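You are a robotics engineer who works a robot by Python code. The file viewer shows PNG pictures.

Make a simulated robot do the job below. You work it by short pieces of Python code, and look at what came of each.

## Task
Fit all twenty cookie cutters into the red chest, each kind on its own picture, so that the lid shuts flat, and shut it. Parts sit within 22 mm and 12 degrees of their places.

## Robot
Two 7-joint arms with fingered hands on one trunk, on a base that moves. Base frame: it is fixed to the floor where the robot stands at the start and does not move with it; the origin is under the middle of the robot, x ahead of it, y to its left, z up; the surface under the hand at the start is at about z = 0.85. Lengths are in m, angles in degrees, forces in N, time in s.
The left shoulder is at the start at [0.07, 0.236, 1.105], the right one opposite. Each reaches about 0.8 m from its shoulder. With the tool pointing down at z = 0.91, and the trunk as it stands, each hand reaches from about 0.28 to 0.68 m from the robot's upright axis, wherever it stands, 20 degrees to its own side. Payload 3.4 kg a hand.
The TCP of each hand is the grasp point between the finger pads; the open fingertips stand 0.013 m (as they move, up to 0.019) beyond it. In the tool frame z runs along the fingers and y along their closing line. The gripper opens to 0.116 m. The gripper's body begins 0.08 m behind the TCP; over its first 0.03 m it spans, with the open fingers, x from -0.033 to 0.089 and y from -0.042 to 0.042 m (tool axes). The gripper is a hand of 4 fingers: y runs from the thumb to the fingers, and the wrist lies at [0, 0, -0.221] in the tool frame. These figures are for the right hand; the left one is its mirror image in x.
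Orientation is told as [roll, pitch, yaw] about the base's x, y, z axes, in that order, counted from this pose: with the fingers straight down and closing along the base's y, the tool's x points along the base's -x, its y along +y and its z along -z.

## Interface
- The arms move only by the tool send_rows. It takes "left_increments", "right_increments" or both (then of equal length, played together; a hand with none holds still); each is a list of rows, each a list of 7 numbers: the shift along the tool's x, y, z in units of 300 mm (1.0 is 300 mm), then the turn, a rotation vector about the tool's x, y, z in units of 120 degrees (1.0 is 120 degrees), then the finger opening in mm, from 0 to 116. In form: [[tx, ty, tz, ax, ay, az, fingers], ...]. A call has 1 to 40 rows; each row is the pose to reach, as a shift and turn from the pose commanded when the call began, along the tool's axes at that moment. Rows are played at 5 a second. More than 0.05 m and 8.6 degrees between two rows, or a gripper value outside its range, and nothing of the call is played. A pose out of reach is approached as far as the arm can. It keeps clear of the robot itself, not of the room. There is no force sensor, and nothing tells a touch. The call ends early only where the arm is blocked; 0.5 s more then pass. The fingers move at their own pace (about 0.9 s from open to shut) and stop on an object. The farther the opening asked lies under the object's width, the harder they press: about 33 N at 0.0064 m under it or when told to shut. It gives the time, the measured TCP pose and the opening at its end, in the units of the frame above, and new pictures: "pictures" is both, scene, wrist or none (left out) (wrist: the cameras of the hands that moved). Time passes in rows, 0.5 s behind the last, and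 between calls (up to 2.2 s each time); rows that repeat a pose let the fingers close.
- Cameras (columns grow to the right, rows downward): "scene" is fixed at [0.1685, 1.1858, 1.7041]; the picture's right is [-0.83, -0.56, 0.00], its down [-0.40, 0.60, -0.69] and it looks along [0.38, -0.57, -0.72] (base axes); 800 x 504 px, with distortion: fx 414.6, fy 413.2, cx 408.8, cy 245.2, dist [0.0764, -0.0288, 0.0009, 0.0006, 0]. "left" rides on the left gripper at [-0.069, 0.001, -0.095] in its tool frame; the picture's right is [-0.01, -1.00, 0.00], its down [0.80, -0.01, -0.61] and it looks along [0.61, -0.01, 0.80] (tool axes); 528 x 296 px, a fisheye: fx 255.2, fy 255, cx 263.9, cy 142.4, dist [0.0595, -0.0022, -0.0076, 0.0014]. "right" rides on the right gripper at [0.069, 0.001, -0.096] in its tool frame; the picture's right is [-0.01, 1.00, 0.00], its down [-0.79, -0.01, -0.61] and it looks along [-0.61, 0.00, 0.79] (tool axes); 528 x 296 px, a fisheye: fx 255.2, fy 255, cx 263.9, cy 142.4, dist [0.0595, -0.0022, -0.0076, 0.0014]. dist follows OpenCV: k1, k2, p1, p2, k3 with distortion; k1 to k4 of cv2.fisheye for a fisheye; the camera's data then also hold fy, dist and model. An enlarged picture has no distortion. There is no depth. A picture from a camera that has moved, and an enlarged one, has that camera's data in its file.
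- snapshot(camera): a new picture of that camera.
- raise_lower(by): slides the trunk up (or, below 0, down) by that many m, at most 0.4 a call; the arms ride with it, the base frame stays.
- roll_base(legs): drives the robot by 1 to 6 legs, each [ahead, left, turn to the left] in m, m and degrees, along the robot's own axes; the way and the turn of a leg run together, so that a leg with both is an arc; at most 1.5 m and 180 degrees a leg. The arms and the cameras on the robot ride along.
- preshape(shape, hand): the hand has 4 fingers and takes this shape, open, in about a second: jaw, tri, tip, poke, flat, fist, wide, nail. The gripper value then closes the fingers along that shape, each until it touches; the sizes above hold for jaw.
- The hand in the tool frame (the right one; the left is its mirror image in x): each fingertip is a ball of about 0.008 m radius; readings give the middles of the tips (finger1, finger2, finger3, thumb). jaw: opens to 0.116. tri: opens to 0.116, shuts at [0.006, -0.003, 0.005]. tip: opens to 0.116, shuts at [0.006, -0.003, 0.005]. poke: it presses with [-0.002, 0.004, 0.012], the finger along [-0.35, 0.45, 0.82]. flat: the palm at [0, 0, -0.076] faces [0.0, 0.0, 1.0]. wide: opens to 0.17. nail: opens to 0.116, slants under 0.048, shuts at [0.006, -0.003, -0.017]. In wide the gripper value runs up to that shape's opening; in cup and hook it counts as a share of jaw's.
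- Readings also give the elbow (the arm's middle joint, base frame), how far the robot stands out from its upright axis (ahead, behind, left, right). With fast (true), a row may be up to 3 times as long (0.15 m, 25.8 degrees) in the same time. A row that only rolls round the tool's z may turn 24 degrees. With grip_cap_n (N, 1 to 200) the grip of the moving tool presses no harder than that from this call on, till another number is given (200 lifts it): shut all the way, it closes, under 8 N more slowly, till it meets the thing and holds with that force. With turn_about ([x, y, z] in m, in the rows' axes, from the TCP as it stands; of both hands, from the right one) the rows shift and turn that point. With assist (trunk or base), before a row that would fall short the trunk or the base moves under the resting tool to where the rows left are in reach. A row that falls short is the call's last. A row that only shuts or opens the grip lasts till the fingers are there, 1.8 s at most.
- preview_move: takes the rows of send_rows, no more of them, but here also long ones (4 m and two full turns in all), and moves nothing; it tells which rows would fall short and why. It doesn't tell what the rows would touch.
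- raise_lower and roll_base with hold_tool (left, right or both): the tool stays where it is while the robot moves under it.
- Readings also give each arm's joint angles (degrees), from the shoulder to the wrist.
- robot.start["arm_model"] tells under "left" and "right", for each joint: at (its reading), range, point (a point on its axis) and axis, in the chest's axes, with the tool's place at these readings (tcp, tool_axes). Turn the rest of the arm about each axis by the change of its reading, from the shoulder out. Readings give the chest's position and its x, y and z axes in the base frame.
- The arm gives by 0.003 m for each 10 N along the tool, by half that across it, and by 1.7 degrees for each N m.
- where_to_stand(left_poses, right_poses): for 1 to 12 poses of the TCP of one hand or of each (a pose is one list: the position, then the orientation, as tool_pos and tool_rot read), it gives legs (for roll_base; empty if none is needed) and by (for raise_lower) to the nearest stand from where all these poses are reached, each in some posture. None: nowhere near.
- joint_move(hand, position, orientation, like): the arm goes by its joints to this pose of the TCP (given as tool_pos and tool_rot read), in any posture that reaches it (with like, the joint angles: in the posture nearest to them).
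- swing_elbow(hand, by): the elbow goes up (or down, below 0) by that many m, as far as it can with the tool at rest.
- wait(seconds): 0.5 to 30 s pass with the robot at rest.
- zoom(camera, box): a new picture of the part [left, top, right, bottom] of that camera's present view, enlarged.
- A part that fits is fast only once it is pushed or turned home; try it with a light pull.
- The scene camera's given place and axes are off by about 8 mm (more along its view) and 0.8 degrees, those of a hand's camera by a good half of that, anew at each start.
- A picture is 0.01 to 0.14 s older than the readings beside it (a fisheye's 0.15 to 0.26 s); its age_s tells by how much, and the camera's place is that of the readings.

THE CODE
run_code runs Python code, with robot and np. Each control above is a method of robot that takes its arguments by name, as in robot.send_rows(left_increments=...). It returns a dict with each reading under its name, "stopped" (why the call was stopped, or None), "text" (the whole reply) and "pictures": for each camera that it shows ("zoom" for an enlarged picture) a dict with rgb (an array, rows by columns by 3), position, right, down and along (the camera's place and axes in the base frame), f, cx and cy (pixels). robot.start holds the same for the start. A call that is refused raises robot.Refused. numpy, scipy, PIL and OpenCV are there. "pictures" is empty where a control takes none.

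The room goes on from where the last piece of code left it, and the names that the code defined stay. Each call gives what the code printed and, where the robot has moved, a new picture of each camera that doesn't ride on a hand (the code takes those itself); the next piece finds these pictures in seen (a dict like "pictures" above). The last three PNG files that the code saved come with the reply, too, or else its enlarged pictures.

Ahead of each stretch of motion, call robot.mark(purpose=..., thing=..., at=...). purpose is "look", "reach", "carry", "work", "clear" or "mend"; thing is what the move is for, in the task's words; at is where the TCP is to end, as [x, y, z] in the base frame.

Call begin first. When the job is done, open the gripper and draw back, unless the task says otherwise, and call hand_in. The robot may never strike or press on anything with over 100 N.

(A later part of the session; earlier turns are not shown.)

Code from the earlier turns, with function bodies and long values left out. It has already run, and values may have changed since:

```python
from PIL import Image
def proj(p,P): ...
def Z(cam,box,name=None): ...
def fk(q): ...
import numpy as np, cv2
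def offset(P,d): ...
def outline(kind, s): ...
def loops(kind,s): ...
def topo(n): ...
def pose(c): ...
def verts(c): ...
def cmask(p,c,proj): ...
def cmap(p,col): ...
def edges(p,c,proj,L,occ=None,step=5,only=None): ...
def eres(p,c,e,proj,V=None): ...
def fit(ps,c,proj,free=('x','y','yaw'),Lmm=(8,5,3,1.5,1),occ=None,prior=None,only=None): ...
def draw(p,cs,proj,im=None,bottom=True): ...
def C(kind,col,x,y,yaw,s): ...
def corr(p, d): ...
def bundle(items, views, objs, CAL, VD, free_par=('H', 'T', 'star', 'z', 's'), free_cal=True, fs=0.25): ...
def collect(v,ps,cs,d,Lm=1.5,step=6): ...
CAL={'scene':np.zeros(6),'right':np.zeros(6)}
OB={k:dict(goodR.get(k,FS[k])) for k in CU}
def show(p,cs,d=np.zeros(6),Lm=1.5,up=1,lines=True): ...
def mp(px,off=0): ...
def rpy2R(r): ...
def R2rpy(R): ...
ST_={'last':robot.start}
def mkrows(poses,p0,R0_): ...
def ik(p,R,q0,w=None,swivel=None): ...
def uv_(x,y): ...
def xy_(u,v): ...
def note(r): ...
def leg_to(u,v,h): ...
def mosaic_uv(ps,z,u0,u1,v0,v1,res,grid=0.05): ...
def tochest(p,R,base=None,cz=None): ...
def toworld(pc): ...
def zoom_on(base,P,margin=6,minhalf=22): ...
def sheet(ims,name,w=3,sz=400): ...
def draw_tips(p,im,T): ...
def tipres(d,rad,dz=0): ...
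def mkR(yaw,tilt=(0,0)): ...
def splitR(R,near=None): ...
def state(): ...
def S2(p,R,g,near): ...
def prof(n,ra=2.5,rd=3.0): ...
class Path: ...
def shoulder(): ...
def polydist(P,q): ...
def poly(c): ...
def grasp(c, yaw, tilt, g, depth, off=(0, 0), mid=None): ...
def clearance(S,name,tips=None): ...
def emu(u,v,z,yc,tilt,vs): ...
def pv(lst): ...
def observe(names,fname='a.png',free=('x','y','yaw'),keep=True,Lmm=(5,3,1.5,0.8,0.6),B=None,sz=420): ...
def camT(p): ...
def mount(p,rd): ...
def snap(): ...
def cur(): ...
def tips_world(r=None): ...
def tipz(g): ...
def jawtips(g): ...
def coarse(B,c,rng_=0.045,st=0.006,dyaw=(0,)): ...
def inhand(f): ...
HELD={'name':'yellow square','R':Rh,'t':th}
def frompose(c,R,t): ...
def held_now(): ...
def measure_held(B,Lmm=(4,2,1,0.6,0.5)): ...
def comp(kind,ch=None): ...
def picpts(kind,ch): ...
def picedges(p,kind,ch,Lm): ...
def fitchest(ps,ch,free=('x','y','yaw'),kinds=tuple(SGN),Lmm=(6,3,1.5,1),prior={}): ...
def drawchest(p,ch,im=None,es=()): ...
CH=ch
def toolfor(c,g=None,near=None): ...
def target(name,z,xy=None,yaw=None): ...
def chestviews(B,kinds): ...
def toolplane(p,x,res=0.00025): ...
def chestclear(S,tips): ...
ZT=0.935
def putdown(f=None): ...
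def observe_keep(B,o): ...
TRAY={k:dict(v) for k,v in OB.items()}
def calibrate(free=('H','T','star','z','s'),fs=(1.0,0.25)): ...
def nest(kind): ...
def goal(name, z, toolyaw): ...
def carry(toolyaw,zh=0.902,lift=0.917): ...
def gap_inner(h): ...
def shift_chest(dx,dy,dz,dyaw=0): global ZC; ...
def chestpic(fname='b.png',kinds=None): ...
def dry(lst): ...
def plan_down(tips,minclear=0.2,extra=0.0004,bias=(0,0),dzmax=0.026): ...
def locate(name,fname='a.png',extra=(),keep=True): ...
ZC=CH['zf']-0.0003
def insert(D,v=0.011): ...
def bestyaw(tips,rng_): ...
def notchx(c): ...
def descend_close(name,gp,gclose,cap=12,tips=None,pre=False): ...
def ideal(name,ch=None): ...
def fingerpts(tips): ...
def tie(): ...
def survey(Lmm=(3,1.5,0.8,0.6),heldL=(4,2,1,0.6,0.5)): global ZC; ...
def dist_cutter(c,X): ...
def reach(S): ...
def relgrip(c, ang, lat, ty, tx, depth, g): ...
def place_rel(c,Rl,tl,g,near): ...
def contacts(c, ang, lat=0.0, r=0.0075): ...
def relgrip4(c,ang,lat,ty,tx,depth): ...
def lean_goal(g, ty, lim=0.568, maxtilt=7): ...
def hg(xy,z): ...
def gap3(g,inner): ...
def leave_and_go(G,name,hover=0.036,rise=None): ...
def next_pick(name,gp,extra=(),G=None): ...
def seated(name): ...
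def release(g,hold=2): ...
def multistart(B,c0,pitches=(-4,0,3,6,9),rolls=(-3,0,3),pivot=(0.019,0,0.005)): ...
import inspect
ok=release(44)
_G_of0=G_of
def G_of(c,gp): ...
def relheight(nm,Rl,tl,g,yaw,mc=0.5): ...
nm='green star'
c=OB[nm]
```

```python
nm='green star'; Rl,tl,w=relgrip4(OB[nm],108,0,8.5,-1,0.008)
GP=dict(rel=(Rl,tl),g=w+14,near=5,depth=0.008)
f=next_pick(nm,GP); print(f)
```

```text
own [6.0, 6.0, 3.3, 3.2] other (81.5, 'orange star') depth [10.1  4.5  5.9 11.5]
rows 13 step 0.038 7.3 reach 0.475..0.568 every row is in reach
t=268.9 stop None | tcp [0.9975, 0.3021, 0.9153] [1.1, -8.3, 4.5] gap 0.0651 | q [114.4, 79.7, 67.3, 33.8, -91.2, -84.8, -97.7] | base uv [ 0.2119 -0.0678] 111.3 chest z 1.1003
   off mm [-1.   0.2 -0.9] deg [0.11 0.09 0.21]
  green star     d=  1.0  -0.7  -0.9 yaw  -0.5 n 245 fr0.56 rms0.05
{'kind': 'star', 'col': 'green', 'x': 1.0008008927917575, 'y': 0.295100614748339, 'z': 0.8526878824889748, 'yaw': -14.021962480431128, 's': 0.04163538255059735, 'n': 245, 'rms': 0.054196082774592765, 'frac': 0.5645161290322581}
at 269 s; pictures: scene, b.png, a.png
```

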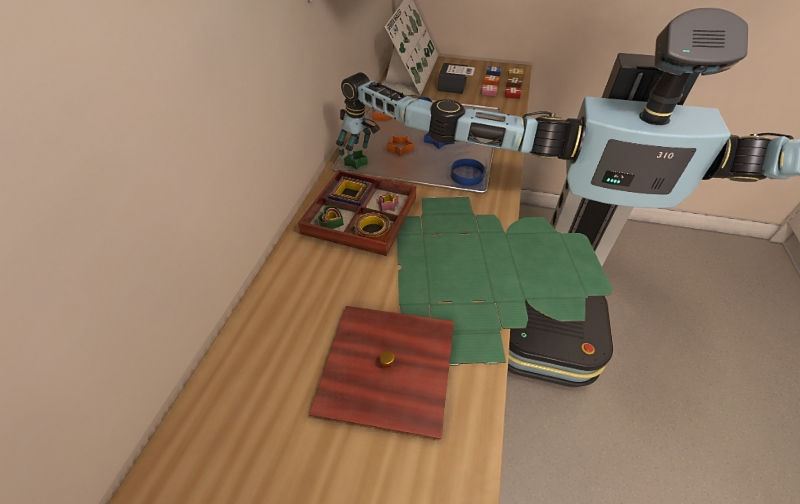

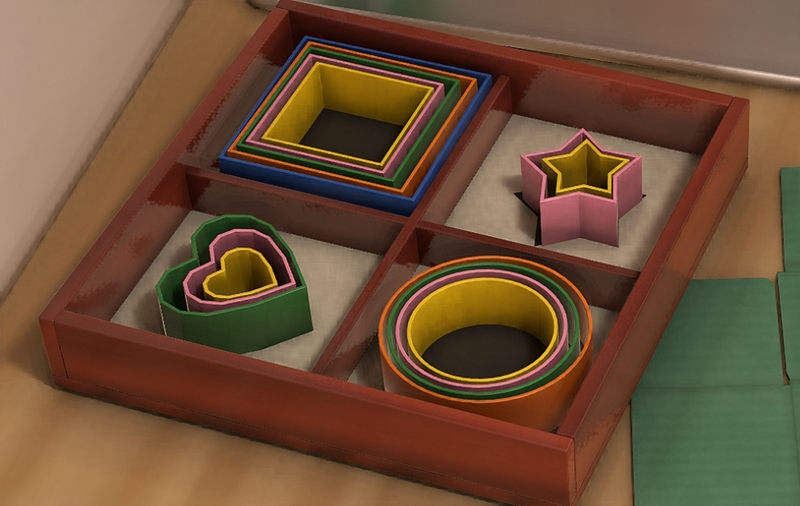

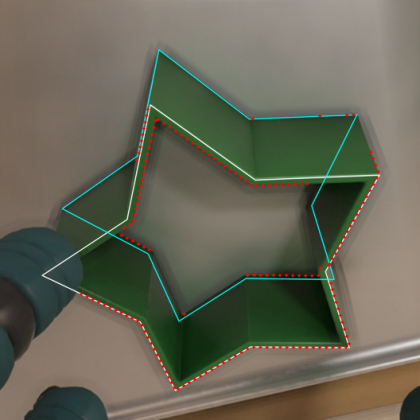

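```python
h=descend_close(nm,GP,45,cap=12); print(h)
```

```text
own [6.0, 6.0, 3.3, 3.2] other (81.2, 'orange star') depth [10.1  4.5  5.9 11.5]
rows 8 step 0.009 0.2 reach 0.567..0.567 every row is in reach
t=271.7 stop None | tcp [1.0004, 0.3018, 0.8798] [0.5, -8.4, 4.1] gap 0.0466 | q [112.4, 80.0, 79.5, 34.0, -100.0, -78.3, -97.1] | base uv [ 0.2119 -0.0678] 111.3 chest z 1.1003
   off mm [0.8 0.6 0.5] deg [ 0.16 -0.49  0.07]
  tips [[0.019, 0.0316, 0.0054], [-0.019, 0.0304, 0.005], [-0.0194, -0.0326, 0.0052], [0.0189, -0.0296, 0.0035]]
  held shift mm [ 1.3 -0.   1.3] yaw -1.3 tilt -0.1 0.1 n241 fr0.61 rms0.04
  in hand [ 1.6092 -6.9482 25.5801]
{'kind': 'star', 'col': 'green', 'x': 1.0020850722818861, 'y': 0.2950569509225476, 'z': 0.8539687833578659, 'yaw': -15.317856802020454, 's': 0.04163538255059735, 'n': 241, 'rms': 0.043337180539606134, 'frac': 0.6070528967254408, 'rx': -0.11249150894887804, 'ry': 0.1290973526848576}
at 272 s; pictures: scene, a.png
```

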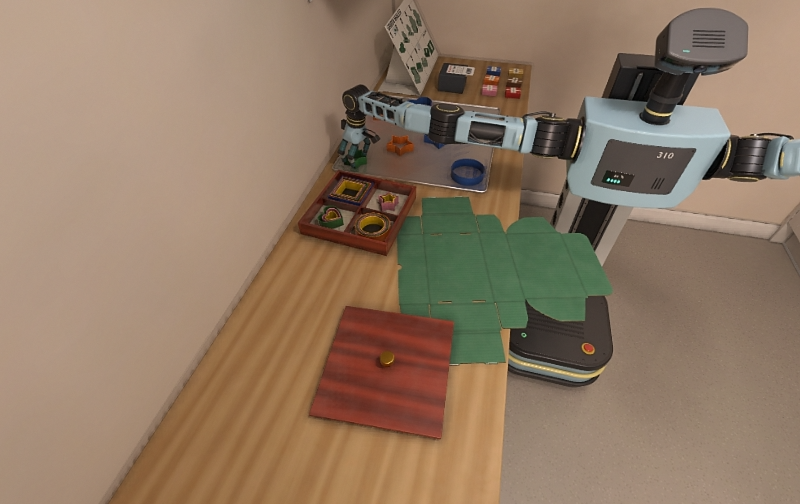

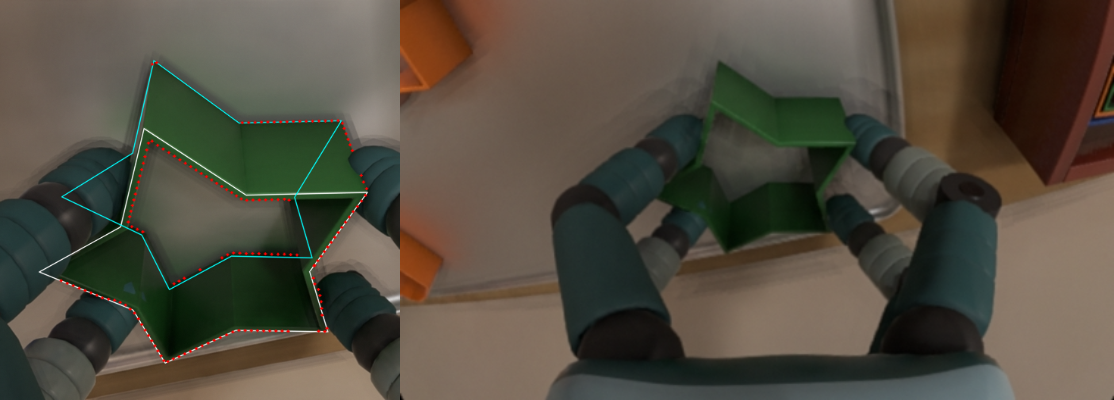

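```python
carry(35); h=survey()
```

```text
rows 15 step 0.040 4.6 reach 0.400..0.569 every row is in reach
t=275.4 stop None | tcp [0.7601, 0.4235, 0.9285] [1.1, -8.8, 35.1] gap 0.0468 | q [104.2, 19.0, 86.3, 104.1, -95.5, -80.6, -137.7] | base uv [ 0.2119 -0.0678] 111.3 chest z 1.0999
   off mm [ 0.2 -0.3  0.9] deg [-0.29  0.31  0.12]
  held shift mm [0.3 0.2 0.6] yaw -0.2 tilt 0.7 -0.0 n204 fr0.52 rms0.07
  chest d [-0.3 -2.1 -0.7] yaw 15.88 n33 rms0.05
  inner pink star moved [ 0.  -1.5  0. ] yaw 0.2 n123 fr0.54 rms0.05 off ideal [0.2 0.8] 
  held off ideal [0.5 2.5] yaw -0.6 above floor 41.0 gap to inner 2.9 ZC 0.8613
at 275 s; pictures: scene, a.png
```

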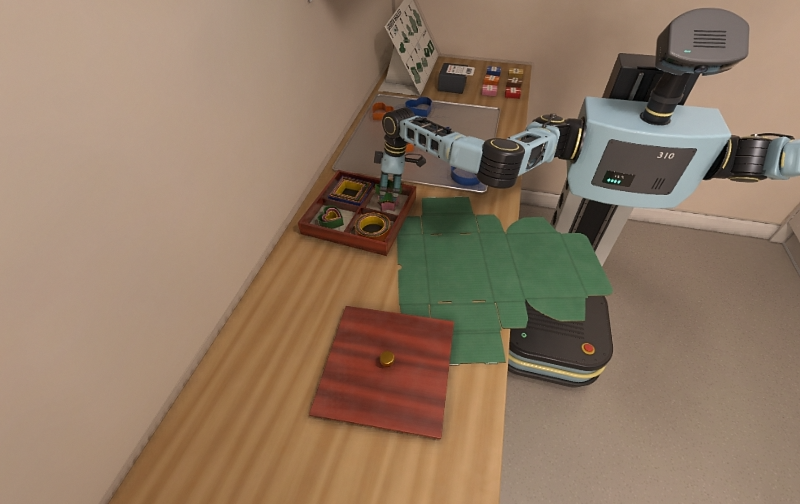

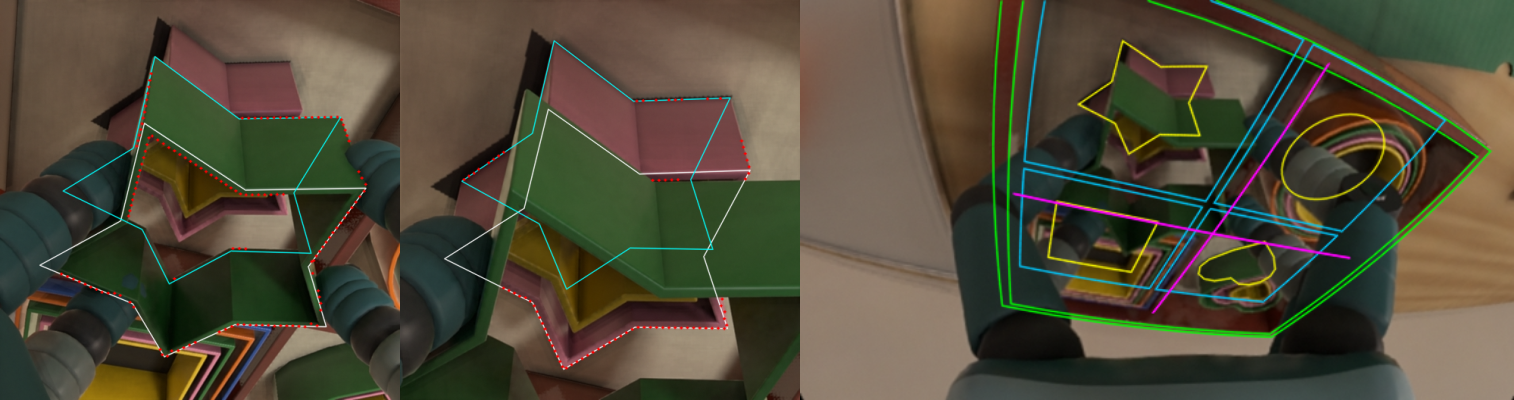

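```python
D=plan_down(jawtips(60),minclear=0.5); insert(D); 
sv=(dict(CH),ZC)
h=survey()
```

```text
release 0.4 mm above floor, finger clearance 3.7, gap to inner 2.8 move [ -0.4  -0.7 -40.6   0.6  -0.7   0.1]
rows 8 step 0.010 0.7 reach 0.399..0.401 every row is in reach
t=277.2 stop None | tcp [0.7601, 0.4237, 0.89] [0.5, -8.7, 35.7] gap 0.047 | q [101.2, 19.6, 92.0, 104.7, -91.7, -76.4, -139.2] | base uv [ 0.2119 -0.0678] 111.3 chest z 1.0999
   off mm [0.4 1.4 3.3] deg [ 0.03  0.29 -0.21]
  held shift mm [ 0.2 -0.1  0.1] yaw -0.0 tilt 0.0 -0.3 n154 fr0.39 rms0.04
  chest d [0. 0. 0.] yaw 16.01 n0 rms9.00
  inner pink star moved [ 1.5  2.2 -0.9] yaw 0.2 n58 fr0.46 rms0.03 off ideal [1.7 4.5] 
  held off ideal [0.8 1.2] yaw -0.0 above floor 3.6 gap to inner 2.3 ZC 0.8603
at 277 s; pictures: scene, a.png
```

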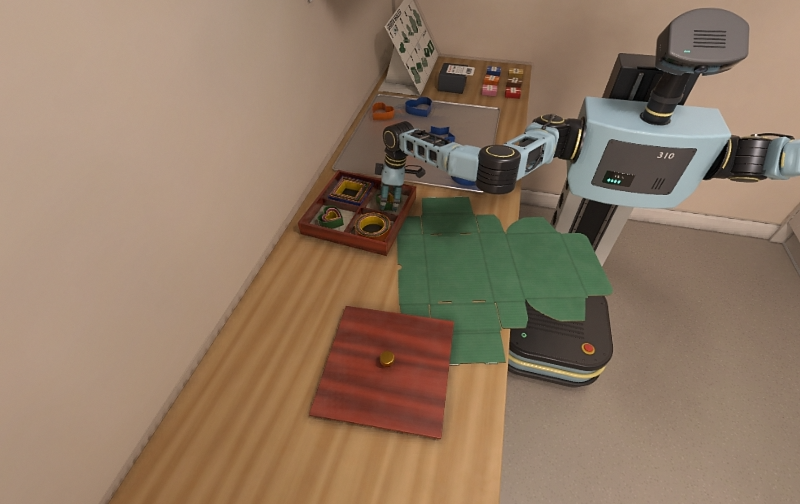

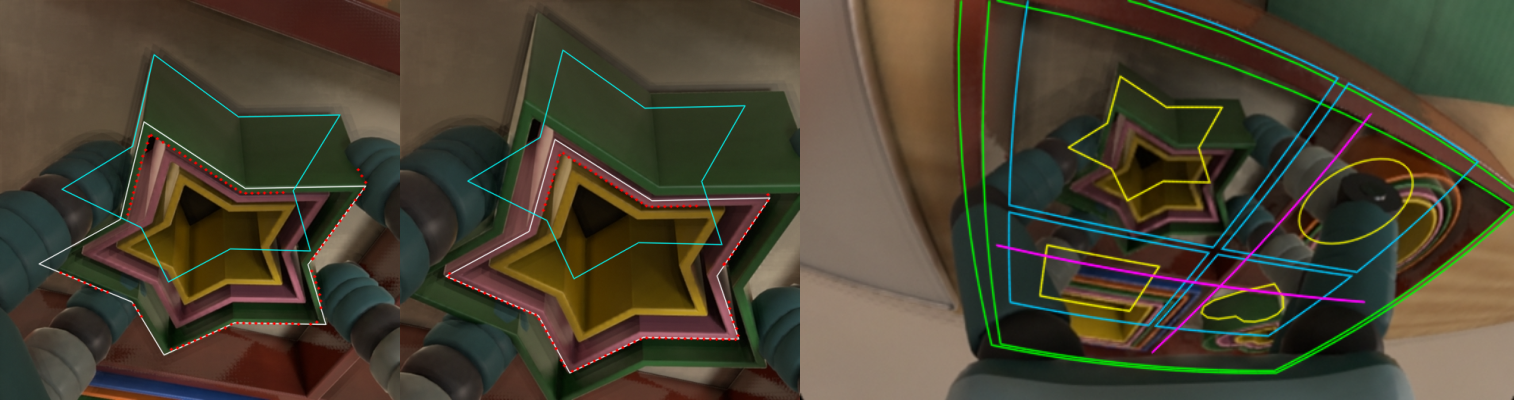

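```python
ok=release(60); print(ok); chestpic()
nm2='orange star'; c=OB[nm2]
for ang in (108,144,72,36,0,180):
    Rl,tl,w=relgrip4(c,ang,0,0,0,0.008); G=place_rel(c,Rl,tl,w+14,0)
    print(ang,G.round(3),'reach %.3f'%reach(G),[ (lambda d,S:'%.0f:%.1f/%.3f'%(S[3],d*1e3,reach(S)))(*relheight(nm2,Rl,tl,w+8,y)) for y in CH['yaw']+np.array([-144,-72,0,72,144])])
```

```text
rows 3 step 0.000 0.0 reach 0.401..0.401 every row is in reach
t=278.6 stop None | tcp [0.76, 0.4237, 0.8901] [0.5, -8.7, 35.7] gap 0.06 | q [101.1, 19.6, 92.0, 104.8, -91.7, -76.4, -139.2] | base uv [ 0.2119 -0.0678] 111.3 chest z 1.0999
   off mm [-1.7 -0.5  1.2] deg [0.03 0.02 0.03]
   green star z 1.3 fr0.45 finger gaps [3.7 6.5 1.2 3.7] chest 4.0
   off ideal [0.1 1.7] tips y [39.  38.6 37.8 37.5]
True
108 [ 0.926  0.14   0.88  -0.424  0.    -0.    79.5  ] reach 0.512 ['-110:0.0/0.438', '-38:0.0/0.440', '34:4.5/0.436', '106:20.0/0.432', '178:17.0/0.433']
144 [ 0.928  0.131  0.88  35.576  0.    -0.    79.5  ] reach 0.515 ['-74:20.0/0.432', '-2:17.0/0.433', '70:0.0/0.438', '142:0.0/0.440', '-146:4.5/0.436']
72 [  0.923   0.131   0.88  -36.424   0.     -0.     79.5  ] reach 0.510 ['-146:4.5/0.436', '-74:20.0/0.432', '-2:17.0/0.433', '70:0.0/0.438', '142:0.0/0.440']
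36 [  0.93    0.136   0.88  -72.424   0.     -0.     79.5  ] reach 0.517 ['178:17.0/0.433', '-110:0.0/0.438', '-38:0.0/0.440', '34:4.5/0.436', '106:20.0/0.432']
0 [   0.921    0.136    0.88  -108.424    0.      -0.      79.5  ] reach 0.508 ['142:0.0/0.440', '-146:4.5/0.436', '-74:20.0/0.432', '-2:17.0/0.433', '70:0.0/0.438']
180 [ 0.921  0.136  0.88  71.576  0.    -0.    79.5  ] reach 0.508 ['-38:0.0/0.440', '34:4.5/0.436', '106:20.0/0.432', '178:17.0/0.433', '-110:0.0/0.438']
at 279 s; pictures: scene, c.png, b.png
```

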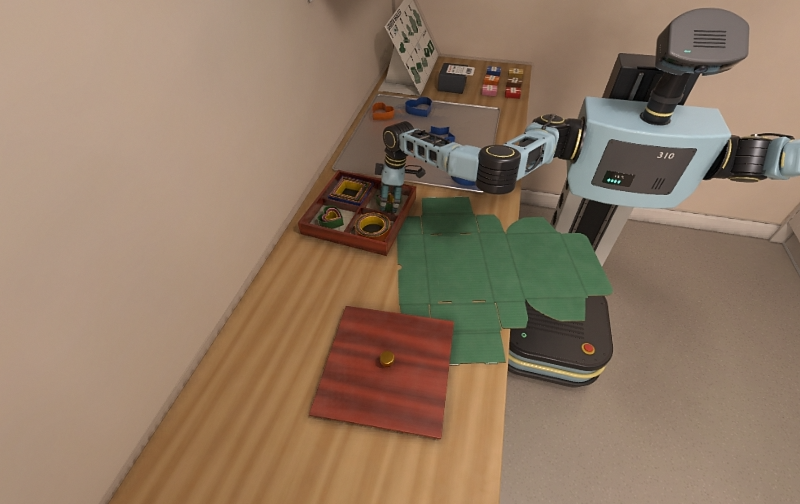

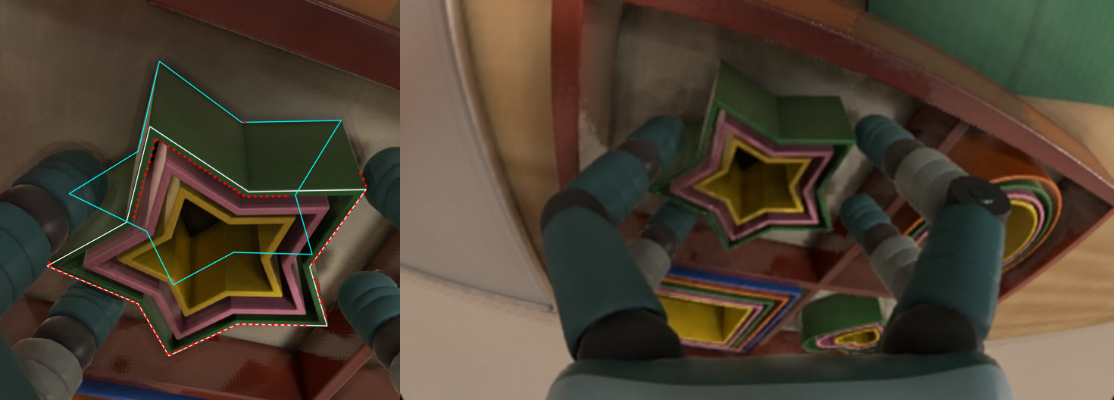

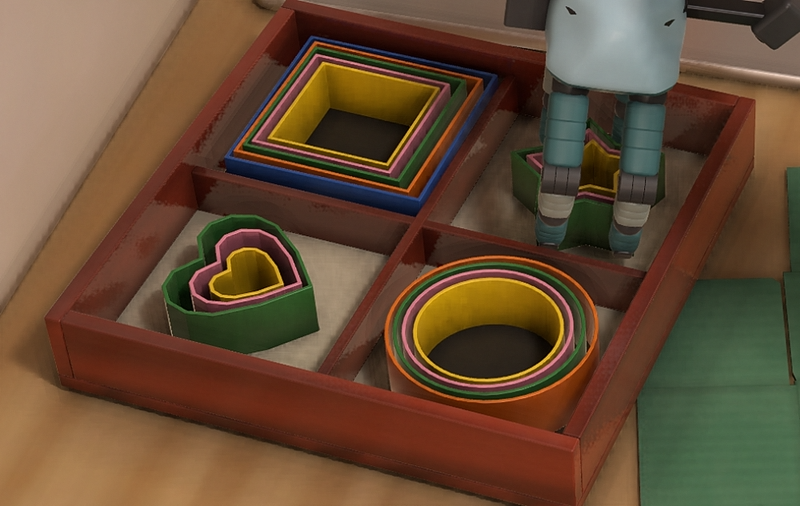

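```python
nm='orange star'; Rl,tl,w=relgrip4(OB[nm],108,0,0,0,0.008); print(w)
GP=dict(rel=(Rl,tl),g=w+14,near=0,depth=0.008)
f=next_pick(nm,GP); print(f)
```

```text
65.5
 own [6.1, 6.1, 3.2, 3.2] other (43.9, 'blue star') depth [8. 8. 8. 8.]
rows 15 step 0.038 4.2 reach 0.401..0.514 every row is in reach
t=282.0 stop None | tcp [0.9275, 0.1387, 0.9158] [-0.2, 0.4, 0.0] gap 0.0784 | q [114.6, 79.0, 64.6, 65.2, -93.9, -93.3, -124.0] | base uv [ 0.2119 -0.0678] 111.3 chest z 1.0991
   off mm [ 1.9 -0.9 -0.4] deg [ 0.42 -0.2   0.4 ]
  orange star    d=  1.0  -0.3   1.0 yaw  -0.1 n 263 fr0.56 rms0.04
{'kind': 'star', 'col': 'orange', 'x': 0.9264745583501819, 'y': 0.1345713463365284, 'z': 0.8546151682603382, 'yaw': -18.48265626775789, 's': 0.05057033884534945, 'n': 263, 'rms': 0.036692028632346205, 'frac': 0.5607675906183369}
at 282 s; pictures: scene, b.png, a.png
```

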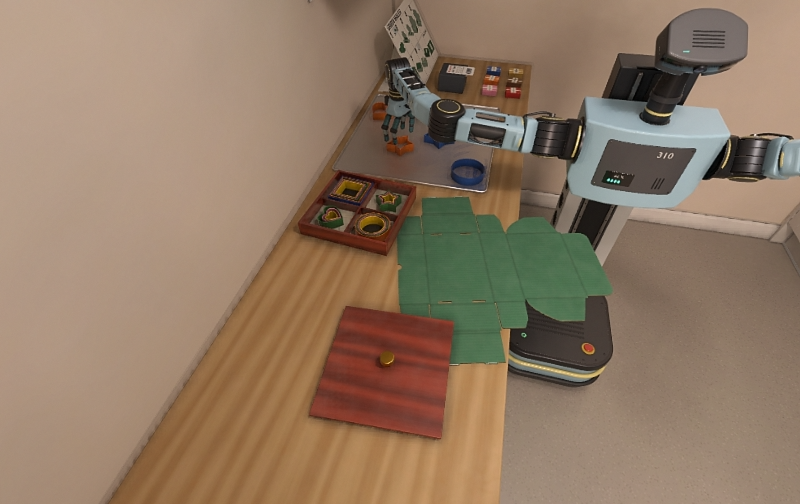

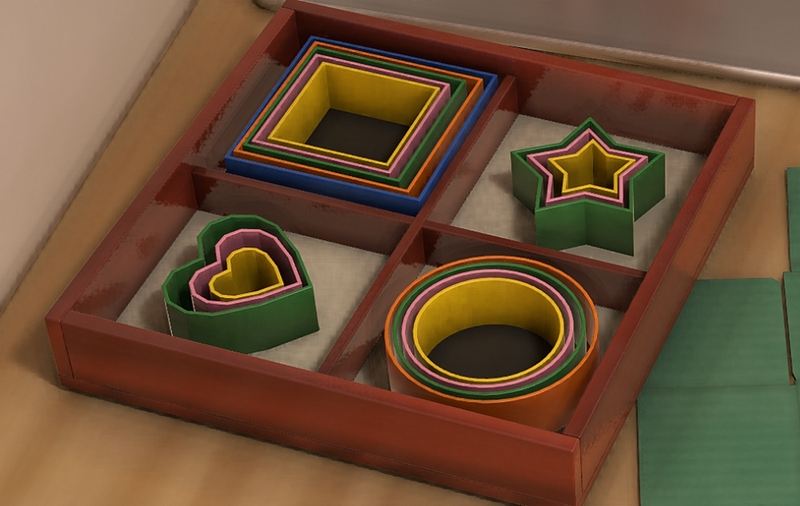

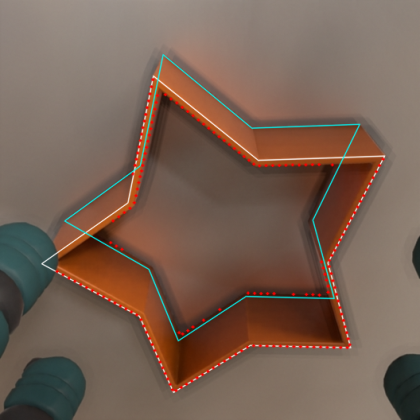

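```python
h=descend_close(nm,GP,59,cap=12); print(h)
```

```text
own [6.1, 6.1, 3.2, 3.2] other (44.1, 'blue star') depth [8. 8. 8. 8.]
rows 8 step 0.010 0.2 reach 0.512..0.516 every row is in reach
t=284.7 stop None | tcp [0.9233, 0.1415, 0.8797] [-0.5, -0.3, -0.3] gap 0.0544 | q [115.9, 77.2, 71.6, 68.1, -97.8, -85.2, -124.2] | base uv [ 0.2119 -0.0678] 111.3 chest z 1.0991
   off mm [-3.2  2.2 -1.6] deg [ 0.18 -0.5  -0.3 ]
  tips [[0.0186, 0.0354, 0.0053], [-0.0191, 0.0347, 0.0051], [-0.0192, -0.0342, 0.005], [0.0187, -0.0354, 0.0046]]
  held shift mm [-1.7 -0.5  0.6] yaw -0.3 tilt 0.0 0.1 n259 fr0.59 rms0.04
  in hand [-0.0846 -7.1049 25.9984]
{'kind': 'star', 'col': 'orange', 'x': 0.9248191553704439, 'y': 0.13403962307948689, 'z': 0.855178223087918, 'yaw': -18.786944452965148, 's': 0.05057033884534945, 'n': 259, 'rms': 0.04071561586712291, 'frac': 0.5859728506787331, 'rx': 0.03536140392098629, 'ry': 0.12918623465337575}
at 285 s; pictures: scene, a.png
```

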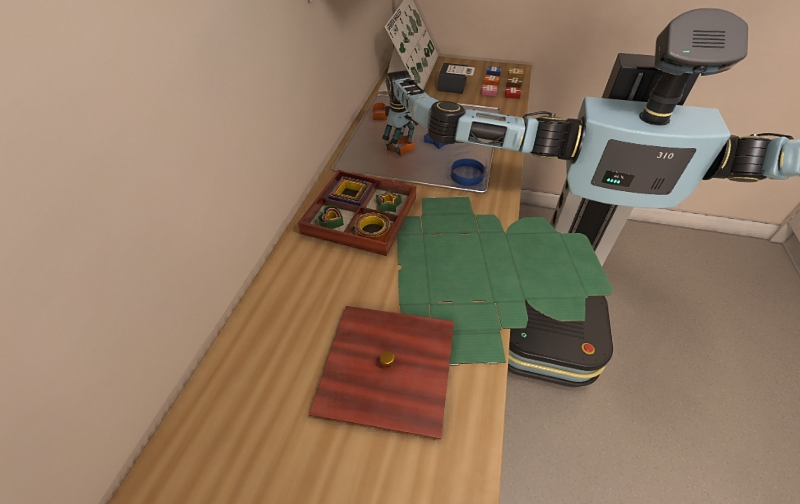

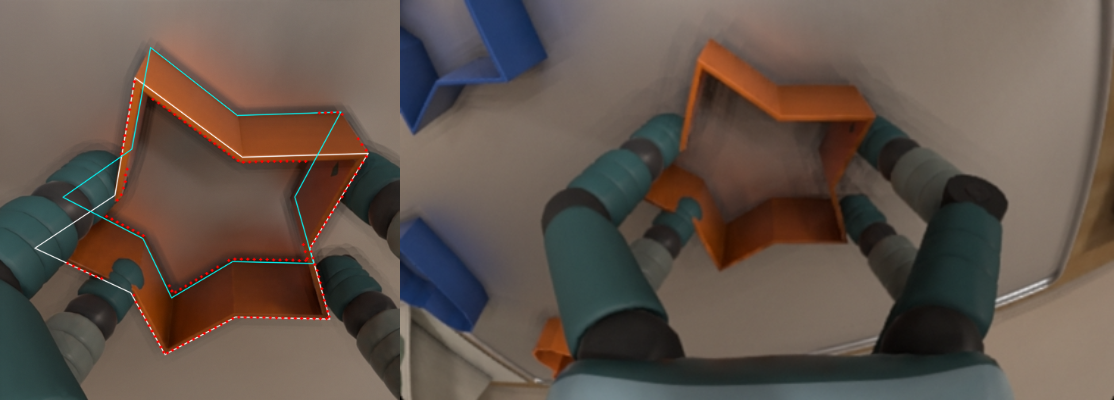

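```python
B=snap(); Z('right',[150,60,380,230],'a.png'); print(dist_cutter(h,tips_world())); print(ST_['last']['text'][:1500])
```

```text
[-2.4683 -2.5983 -5.0044 -4.5607]
time_s: 284.7
left_tool_pos: [-0.2415, 0.3713, 1.1675]
left_tool_rot: [0.0, 0.1, 111.6]
left_finger_gap: 0.116
left_shape: jaw
left_fingertips: [[-0.0188, 0.0663, 0.0043], [0.019, 0.066, 0.0046], [0.0195, -0.0665, 0.0052], [-0.0182, -0.0659, 0.005]]
left_joint angles: [132.5, 39.3, -105.5, 63.1, -65.8, 115.4, -65.1]
left_elbow: [-0.2323, 0.1, 1.2471]
right_tool_pos: [0.9233, 0.1415, 0.8797]
right_tool_rot: [-0.5, -0.3, -0.3]
right_finger_gap: 0.0544
right_shape: jaw
right_fingertips: [[0.0186, 0.0354, 0.0053], [-0.0191, 0.0347, 0.0051], [-0.0192, -0.0342, 0.005], [0.0187, -0.0354, 0.0046]]
right_joint angles: [115.9, 77.2, 71.6, 68.1, -97.8, -85.2, -124.2]
right_elbow: [0.6556, 0.2878, 1.1234]
right joints allow a turn about the tool's z of: [290.0, -40.0]
trunk travel left (down, up): [-0.606, 0.334]
robot x, y, heading: [0.2221, 0.0138, 111.3]
stands out: [0.597, 0.263, 0.454, 0.754]
chest position: [0.2189, 0.0148, 1.0991]
chest axes: [[-0.3655, 0.9308, -0.0012], [-0.9308, -0.3655, 0.0012], [0.0006, 0.0016, 1.0]]
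at 285 s; pictures: a.png
```

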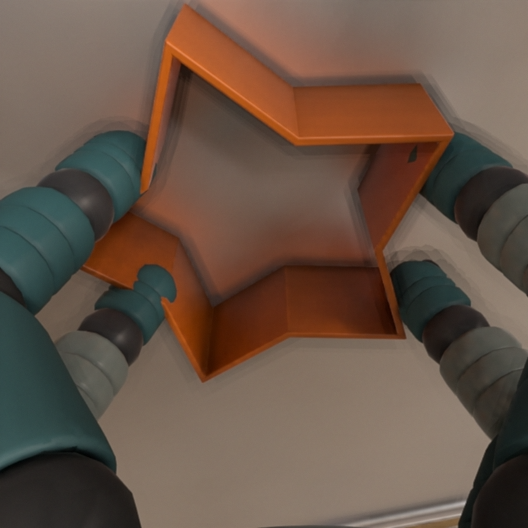

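```python
def carry(toolyaw,zh=0.902,lift=0.917,**kw):
    name=HELD['name']; Hv=toolfor(goal(name,zh,toolyaw),near=toolyaw); h=held_now(); S=state(); up=S[2]+max(0,lift-h['z'])
    robot.mark(purpose='carry',thing=name+' cookie cutter',at=[float(Hv[0]),float(Hv[1]),float(Hv[2]-zh+ZC)])
    P=Path(); lap=0
    if up-S[2]>0.004: P.z(up,v=0.024,rd=1.5); lap=1
    Hi=Hv.copy(); Hi[2]=up; P.to(Hi,lap=lap).z(Hv[2],lap=2,n=3).hold(1); P.go(**kw)
carry(-38,grip_cap_n=8); print(ST_['last']['right_fingertips']); h=survey()
```

```text
rows 16 step 0.041 4.8 reach 0.443..0.512 every row is in reach
t=288.2 stop None | tcp [0.7721, 0.4251, 0.9274] [-0.3, -0.5, -37.9] gap 0.058 | q [99.8, 26.8, 84.7, 90.9, -99.1, -90.5, -58.7] | base uv [ 0.2119 -0.0678] 111.3 chest z 1.0997
   off mm [ 0.7 -0.7 -0.6] deg [-0.4  -0.01 -0.11]
[[0.0191, 0.0368, 0.0054], [-0.0193, 0.037, 0.0049], [-0.0189, -0.0366, 0.005], [0.0187, -0.0375, 0.0039]]
  held shift mm [ 2.8 -3.5 -4.8] yaw 0.9 tilt -3.2 0.3 n0 fr0.00 rms9.00
  inner green star moved [-1.9 -1.2 -0.2] yaw 0.1 n138 fr0.42 rms0.05 off ideal [-1.8  0.5] 
  held off ideal [ 6.6 -2. ] yaw 0.3 above floor 36.9 gap to inner -3.8 ZC 0.8601
at 288 s; pictures: scene, a.png
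```

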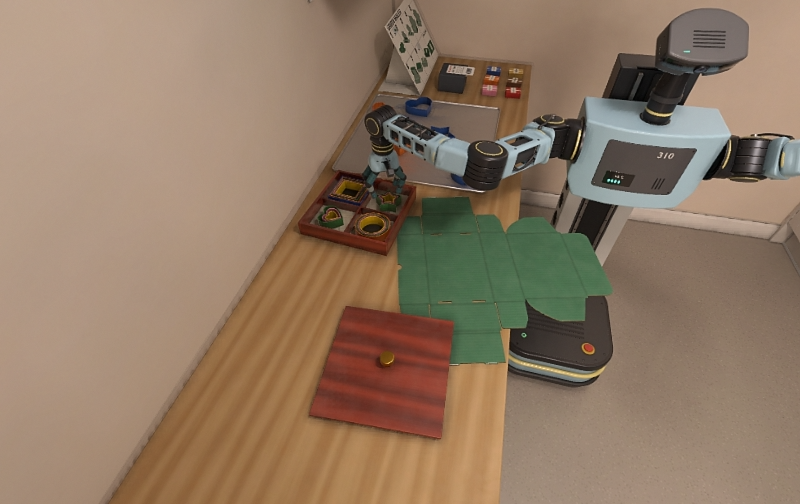

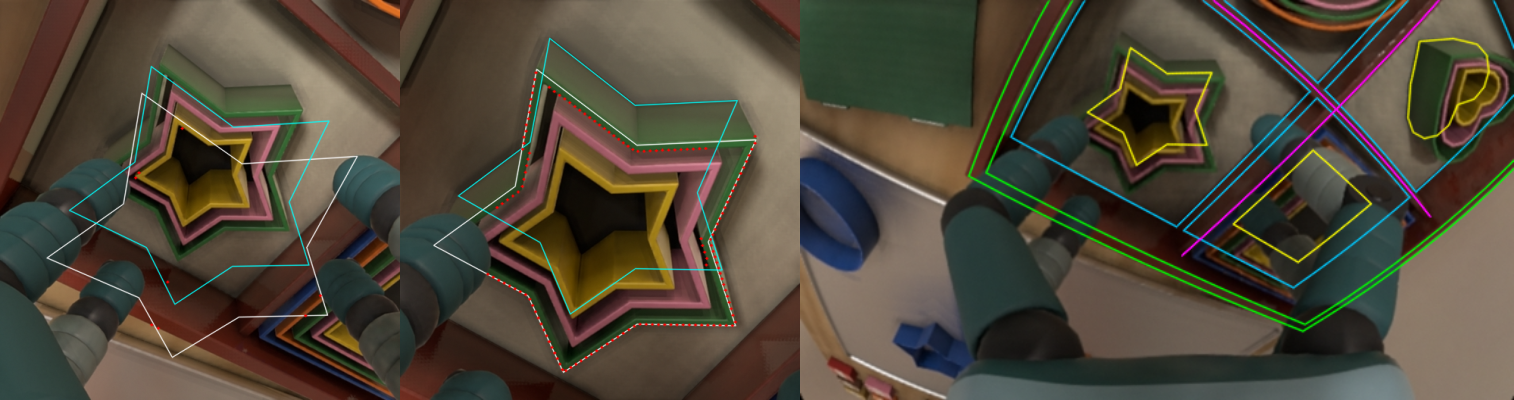

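```python
p=Z('scene',[310,70,520,200],'a.png'); B=snap(); Image.fromarray(cv2.resize(B['rgb'],(1056,592))).save('b.png'); p2=Z('scene',[350,110,440,170],'c.png')
```

```text
at 288 s; pictures: a.png, b.png, c.png
```

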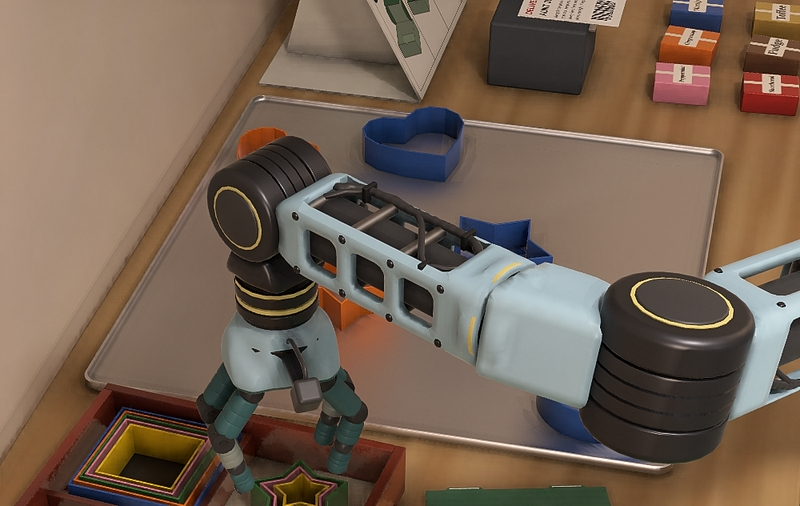

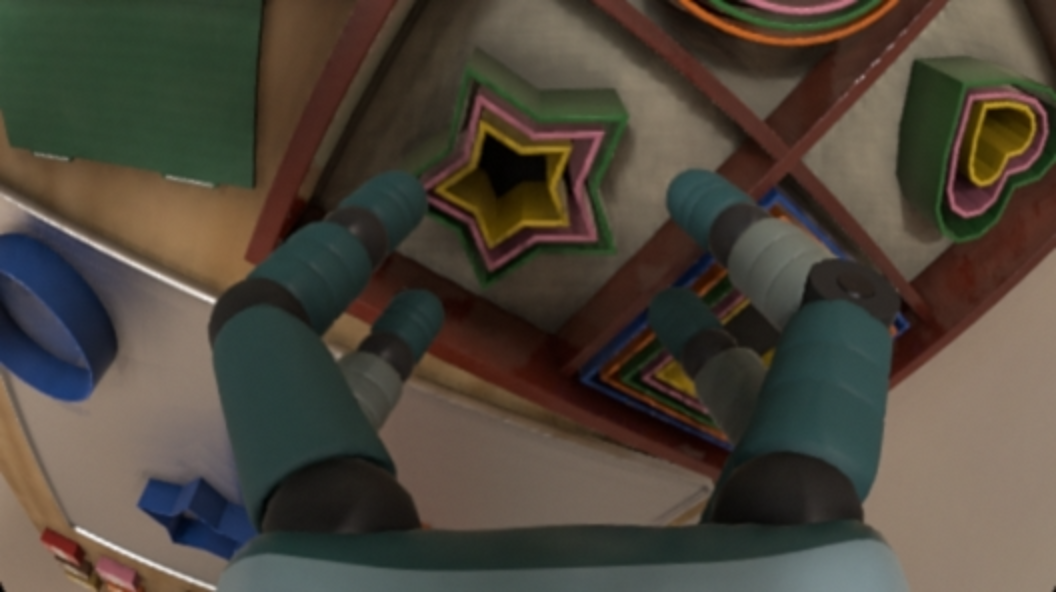

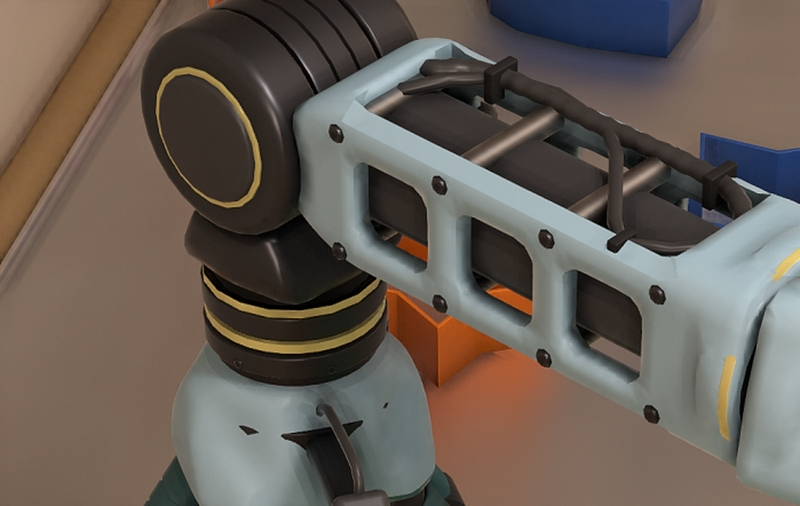

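```python
HELD['name']=None
c=dict(TRAY['orange star'],**{k:h0 for k,h0 in dict(x=0.9258,y=0.1345,yaw=-18.6).items()}); OB['orange star']=c
pc=corr(p2,CAL['scene']); im=p2['rgb'].copy()
V=verts(c); uvp=proj(pc,V); n=len(V)//2
for k in (0,1): cv2.polylines(im,[np.int32(uvp[k*n:(k+1)*n])],True,(0,255,255) if k==0 else (255,255,255),1)
Image.fromarray(im).save('a.png'); print(c)
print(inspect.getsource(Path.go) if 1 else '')
```

```text
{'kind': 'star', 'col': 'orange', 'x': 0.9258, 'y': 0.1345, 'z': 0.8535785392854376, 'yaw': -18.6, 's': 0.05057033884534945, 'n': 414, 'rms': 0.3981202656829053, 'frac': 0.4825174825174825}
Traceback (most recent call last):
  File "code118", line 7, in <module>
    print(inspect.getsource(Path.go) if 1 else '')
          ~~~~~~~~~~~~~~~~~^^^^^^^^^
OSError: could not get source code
at 288 s; pictures: a.png
```

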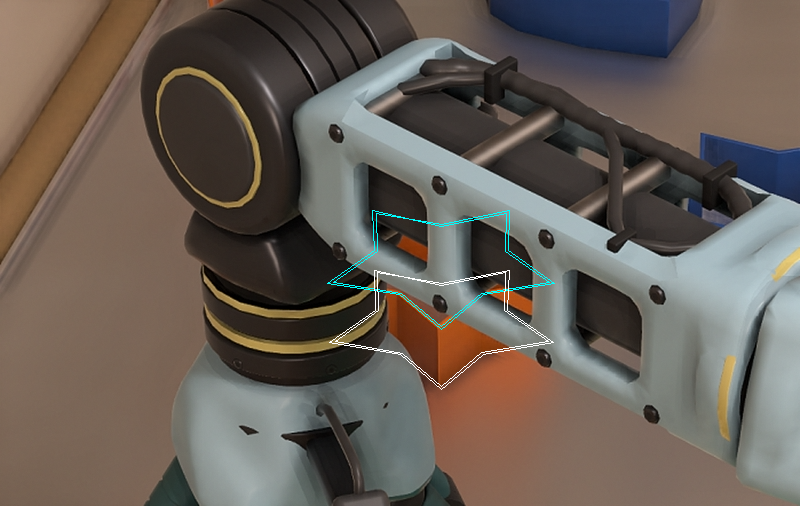

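```python
nm='orange star'
G=G_of(OB[nm],GP); clearance(G,nm)
S=state(); P=Path(); Hv=G.copy(); Hv[2]=S[2]+0.004; P.to(Hv); P.z(G[2]+0.036,lap=3,n=3).hold(1)
robot.mark(purpose='mend',thing='orange star cookie cutter',at=G[:3].tolist()); P.go()
f=locate(nm); print(f)
```

```text
own [6.1, 6.1, 3.2, 3.2] other (43.7, 'blue star') depth [8. 8. 8. 8.]
rows 11 step 0.042 4.8 reach 0.444..0.514 every row is in reach
t=290.7 stop None | tcp [0.9255, 0.141, 0.9147] [0.0, 0.0, -0.4] gap 0.0779 | q [110.8, 78.5, 68.5, 66.6, -93.2, -92.7, -124.1] | base uv [ 0.2119 -0.0678] 111.3 chest z 1.102
   off mm [-0.3  1.8 -1.5] deg [ 0.2  0.  -0. ]
  orange star    d=  1.8  -1.6  -0.1 yaw  -0.6 n 276 fr0.60 rms0.06
{'kind': 'star', 'col': 'orange', 'x': 0.9275560782511114, 'y': 0.13290587423170055, 'z': 0.8535135290004339, 'yaw': -19.200153324173538, 's': 0.05057033884534945, 'n': 276, 'rms': 0.0649483771662472, 'frac': 0.5986984815618221}
at 291 s; pictures: scene, a.png
```

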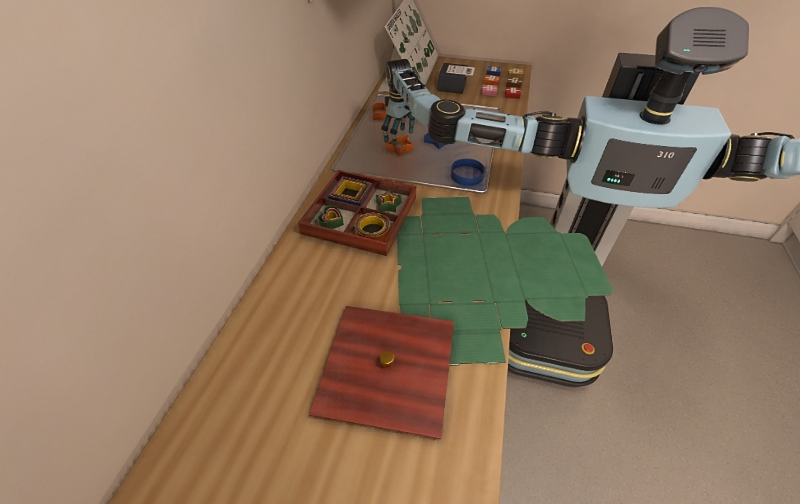

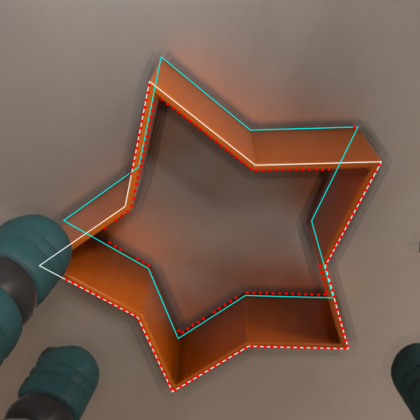

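```python
h=descend_close(nm,GP,49,cap=10); print(h); print(dist_cutter(h,tips_world()))
```

```text
own [6.1, 6.1, 3.2, 3.2] other (43.3, 'blue star') depth [8. 8. 8. 8.]
rows 7 step 0.012 0.3 reach 0.512..0.513 every row is in reach
t=293.1 stop None | tcp [0.929, 0.1389, 0.8807] [0.0, 0.0, -1.0] gap 0.0543 | q [112.2, 79.4, 73.4, 65.6, -95.7, -86.9, -123.0] | base uv [ 0.2119 -0.0678] 111.3 chest z 1.102
   off mm [1.3 1.2 0.5] deg [ 0.2  0.  -0. ]
  tips [[0.0194, 0.036, 0.0055], [-0.019, 0.0349, 0.0052], [-0.019, -0.036, 0.0048], [0.0183, -0.0352, 0.004]]
  held shift mm [ 1.5 -2.8  1.1] yaw -0.1 tilt 0.3 -0.0 n258 fr0.59 rms0.03
  in hand [-0.7798 -8.1973 26.9534]
{'kind': 'star', 'col': 'orange', 'x': 0.9290726392252303, 'y': 0.13008746613954833, 'z': 0.8546037689234599, 'yaw': -19.317767548684373, 's': 0.05057033884534945, 'n': 258, 'rms': 0.0341310382503842, 'frac': 0.5944700460829493, 'rx': 0.2766808408130573, 'ry': -0.0003590172271420722}
[-1.2006 -1.2801 -5.2866 -5.1062]
at 293 s; pictures: scene, a.png
```

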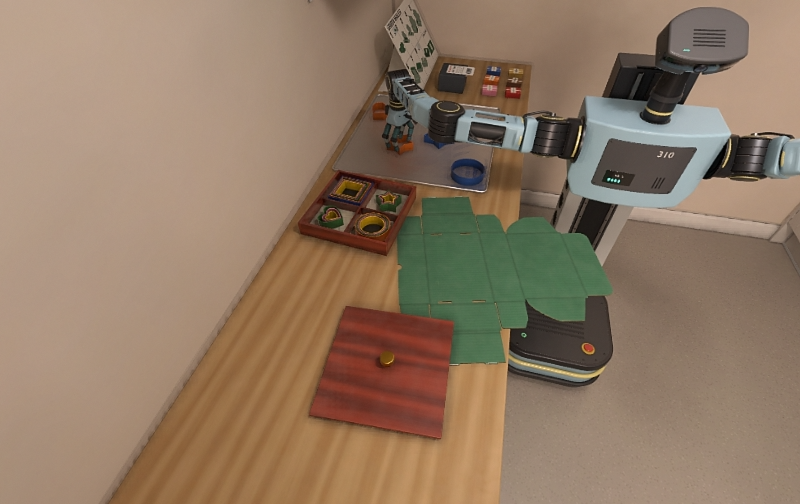

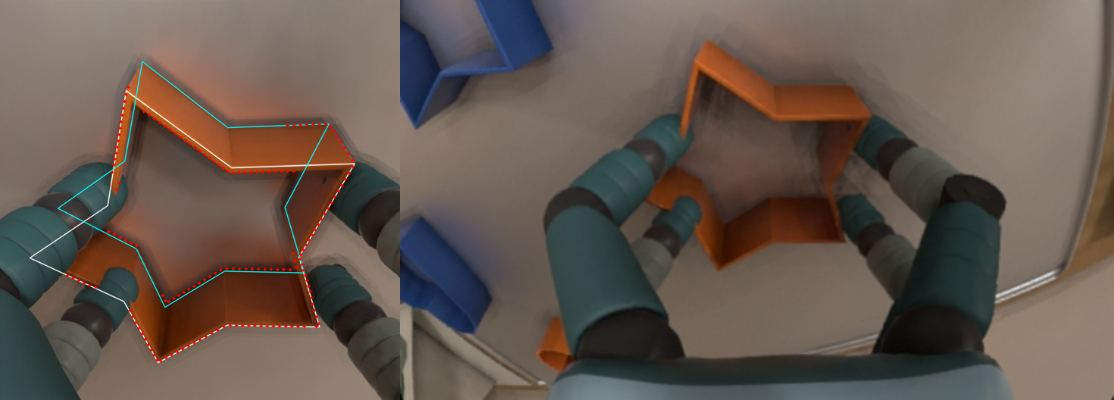

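```python
def lift(zb=0.917):
    name=HELD['name']; xy=ideal(name); robot.mark(purpose='carry',thing=name+' cookie cutter',at=[float(xy[0]),float(xy[1]),0.888])
    S=state(); Path().z(S[2]+zb-held_now()['z'],v=0.02,rd=1.5).go()
    B=snap(); h,p=measure_held(B); print(ST_['last']['right_fingertips'],dist_cutter(h,tips_world()))
    Image.fromarray(np.hstack([cv2.resize(show(p,[h],CAL['right'],Lm=0.6),(400,400)),cv2.resize(B['rgb'],(714,400))])).save('a.png'); return h
h=lift()
```

```text
rows 5 step 0.019 0.0 reach 0.514..0.517 every row is in reach
t=294.7 stop None | tcp [0.929, 0.1376, 0.9439] [0.0, 0.0, -1.0] gap 0.0542 | q [108.7, 80.7, 63.1, 63.8, -88.8, -98.9, -122.6] | base uv [ 0.2119 -0.0678] 111.3 chest z 1.102
   off mm [ 0.6 -0.7 -0. ] deg [0.07 0.1  0.03]
  held shift mm [-0.1 -0.2 -0. ] yaw -0.3 tilt 0.4 -0.2 n262 fr0.60 rms0.05
[[0.0194, 0.036, 0.0055], [-0.019, 0.0349, 0.0052], [-0.0182, -0.0351, 0.0056], [0.0183, -0.0352, 0.004]] [-1.1082 -0.9449 -6.4331 -5.3919]
at 295 s; pictures: scene, a.png
```

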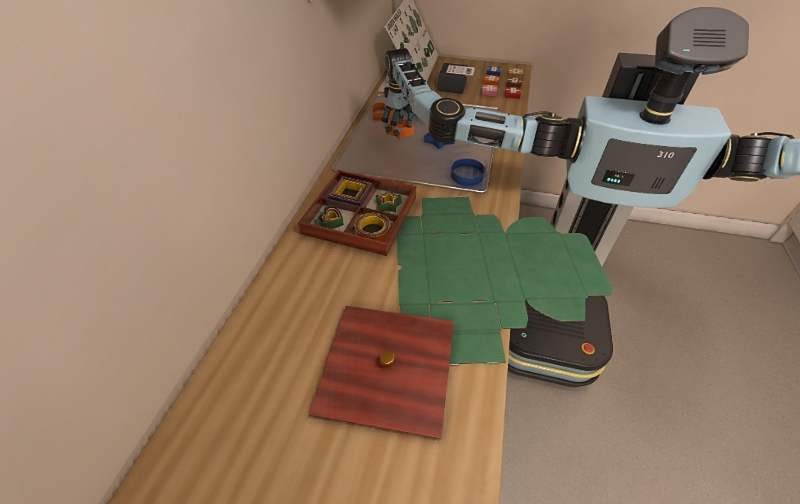

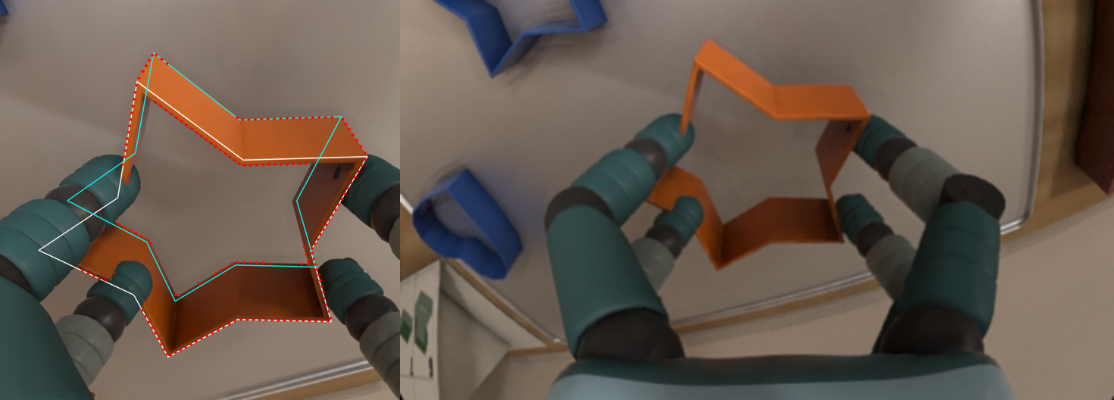

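```python
carry(-38); print(ST_['last']['right_fingertips']); h=survey(); print(dist_cutter(h,tips_world()))
```

```text
rows 13 step 0.038 4.1 reach 0.443..0.519 every row is in reach
t=297.9 stop None | tcp [0.7685, 0.4272, 0.9331] [-0.6, 0.3, -37.8] gap 0.0538 | q [97.9, 26.6, 83.5, 90.9, -97.4, -93.4, -58.9] | base uv [ 0.2119 -0.0678] 111.3 chest z 1.1006
   off mm [-1.4  1.3  4.2] deg [-0.33 -0.02  0.23]
[[0.0194, 0.036, 0.0055], [-0.019, 0.0349, 0.0052], [-0.0182, -0.0351, 0.0056], [0.0183, -0.0352, 0.004]]
  held shift mm [0.1 0.1 0.2] yaw -0.0 tilt 0.2 0.2 n274 fr0.63 rms0.07
  inner green star moved [-0.  -1.1  0.5] yaw -0.2 n129 fr0.41 rms0.05 off ideal [0.1 0.6] 
  held off ideal [-1.6  3.4] yaw -0.4 above floor 44.3 gap to inner 1.3 ZC 0.8606
[-1.2093 -0.9708 -6.4639 -5.2869]
at 298 s; pictures: scene, a.png
```

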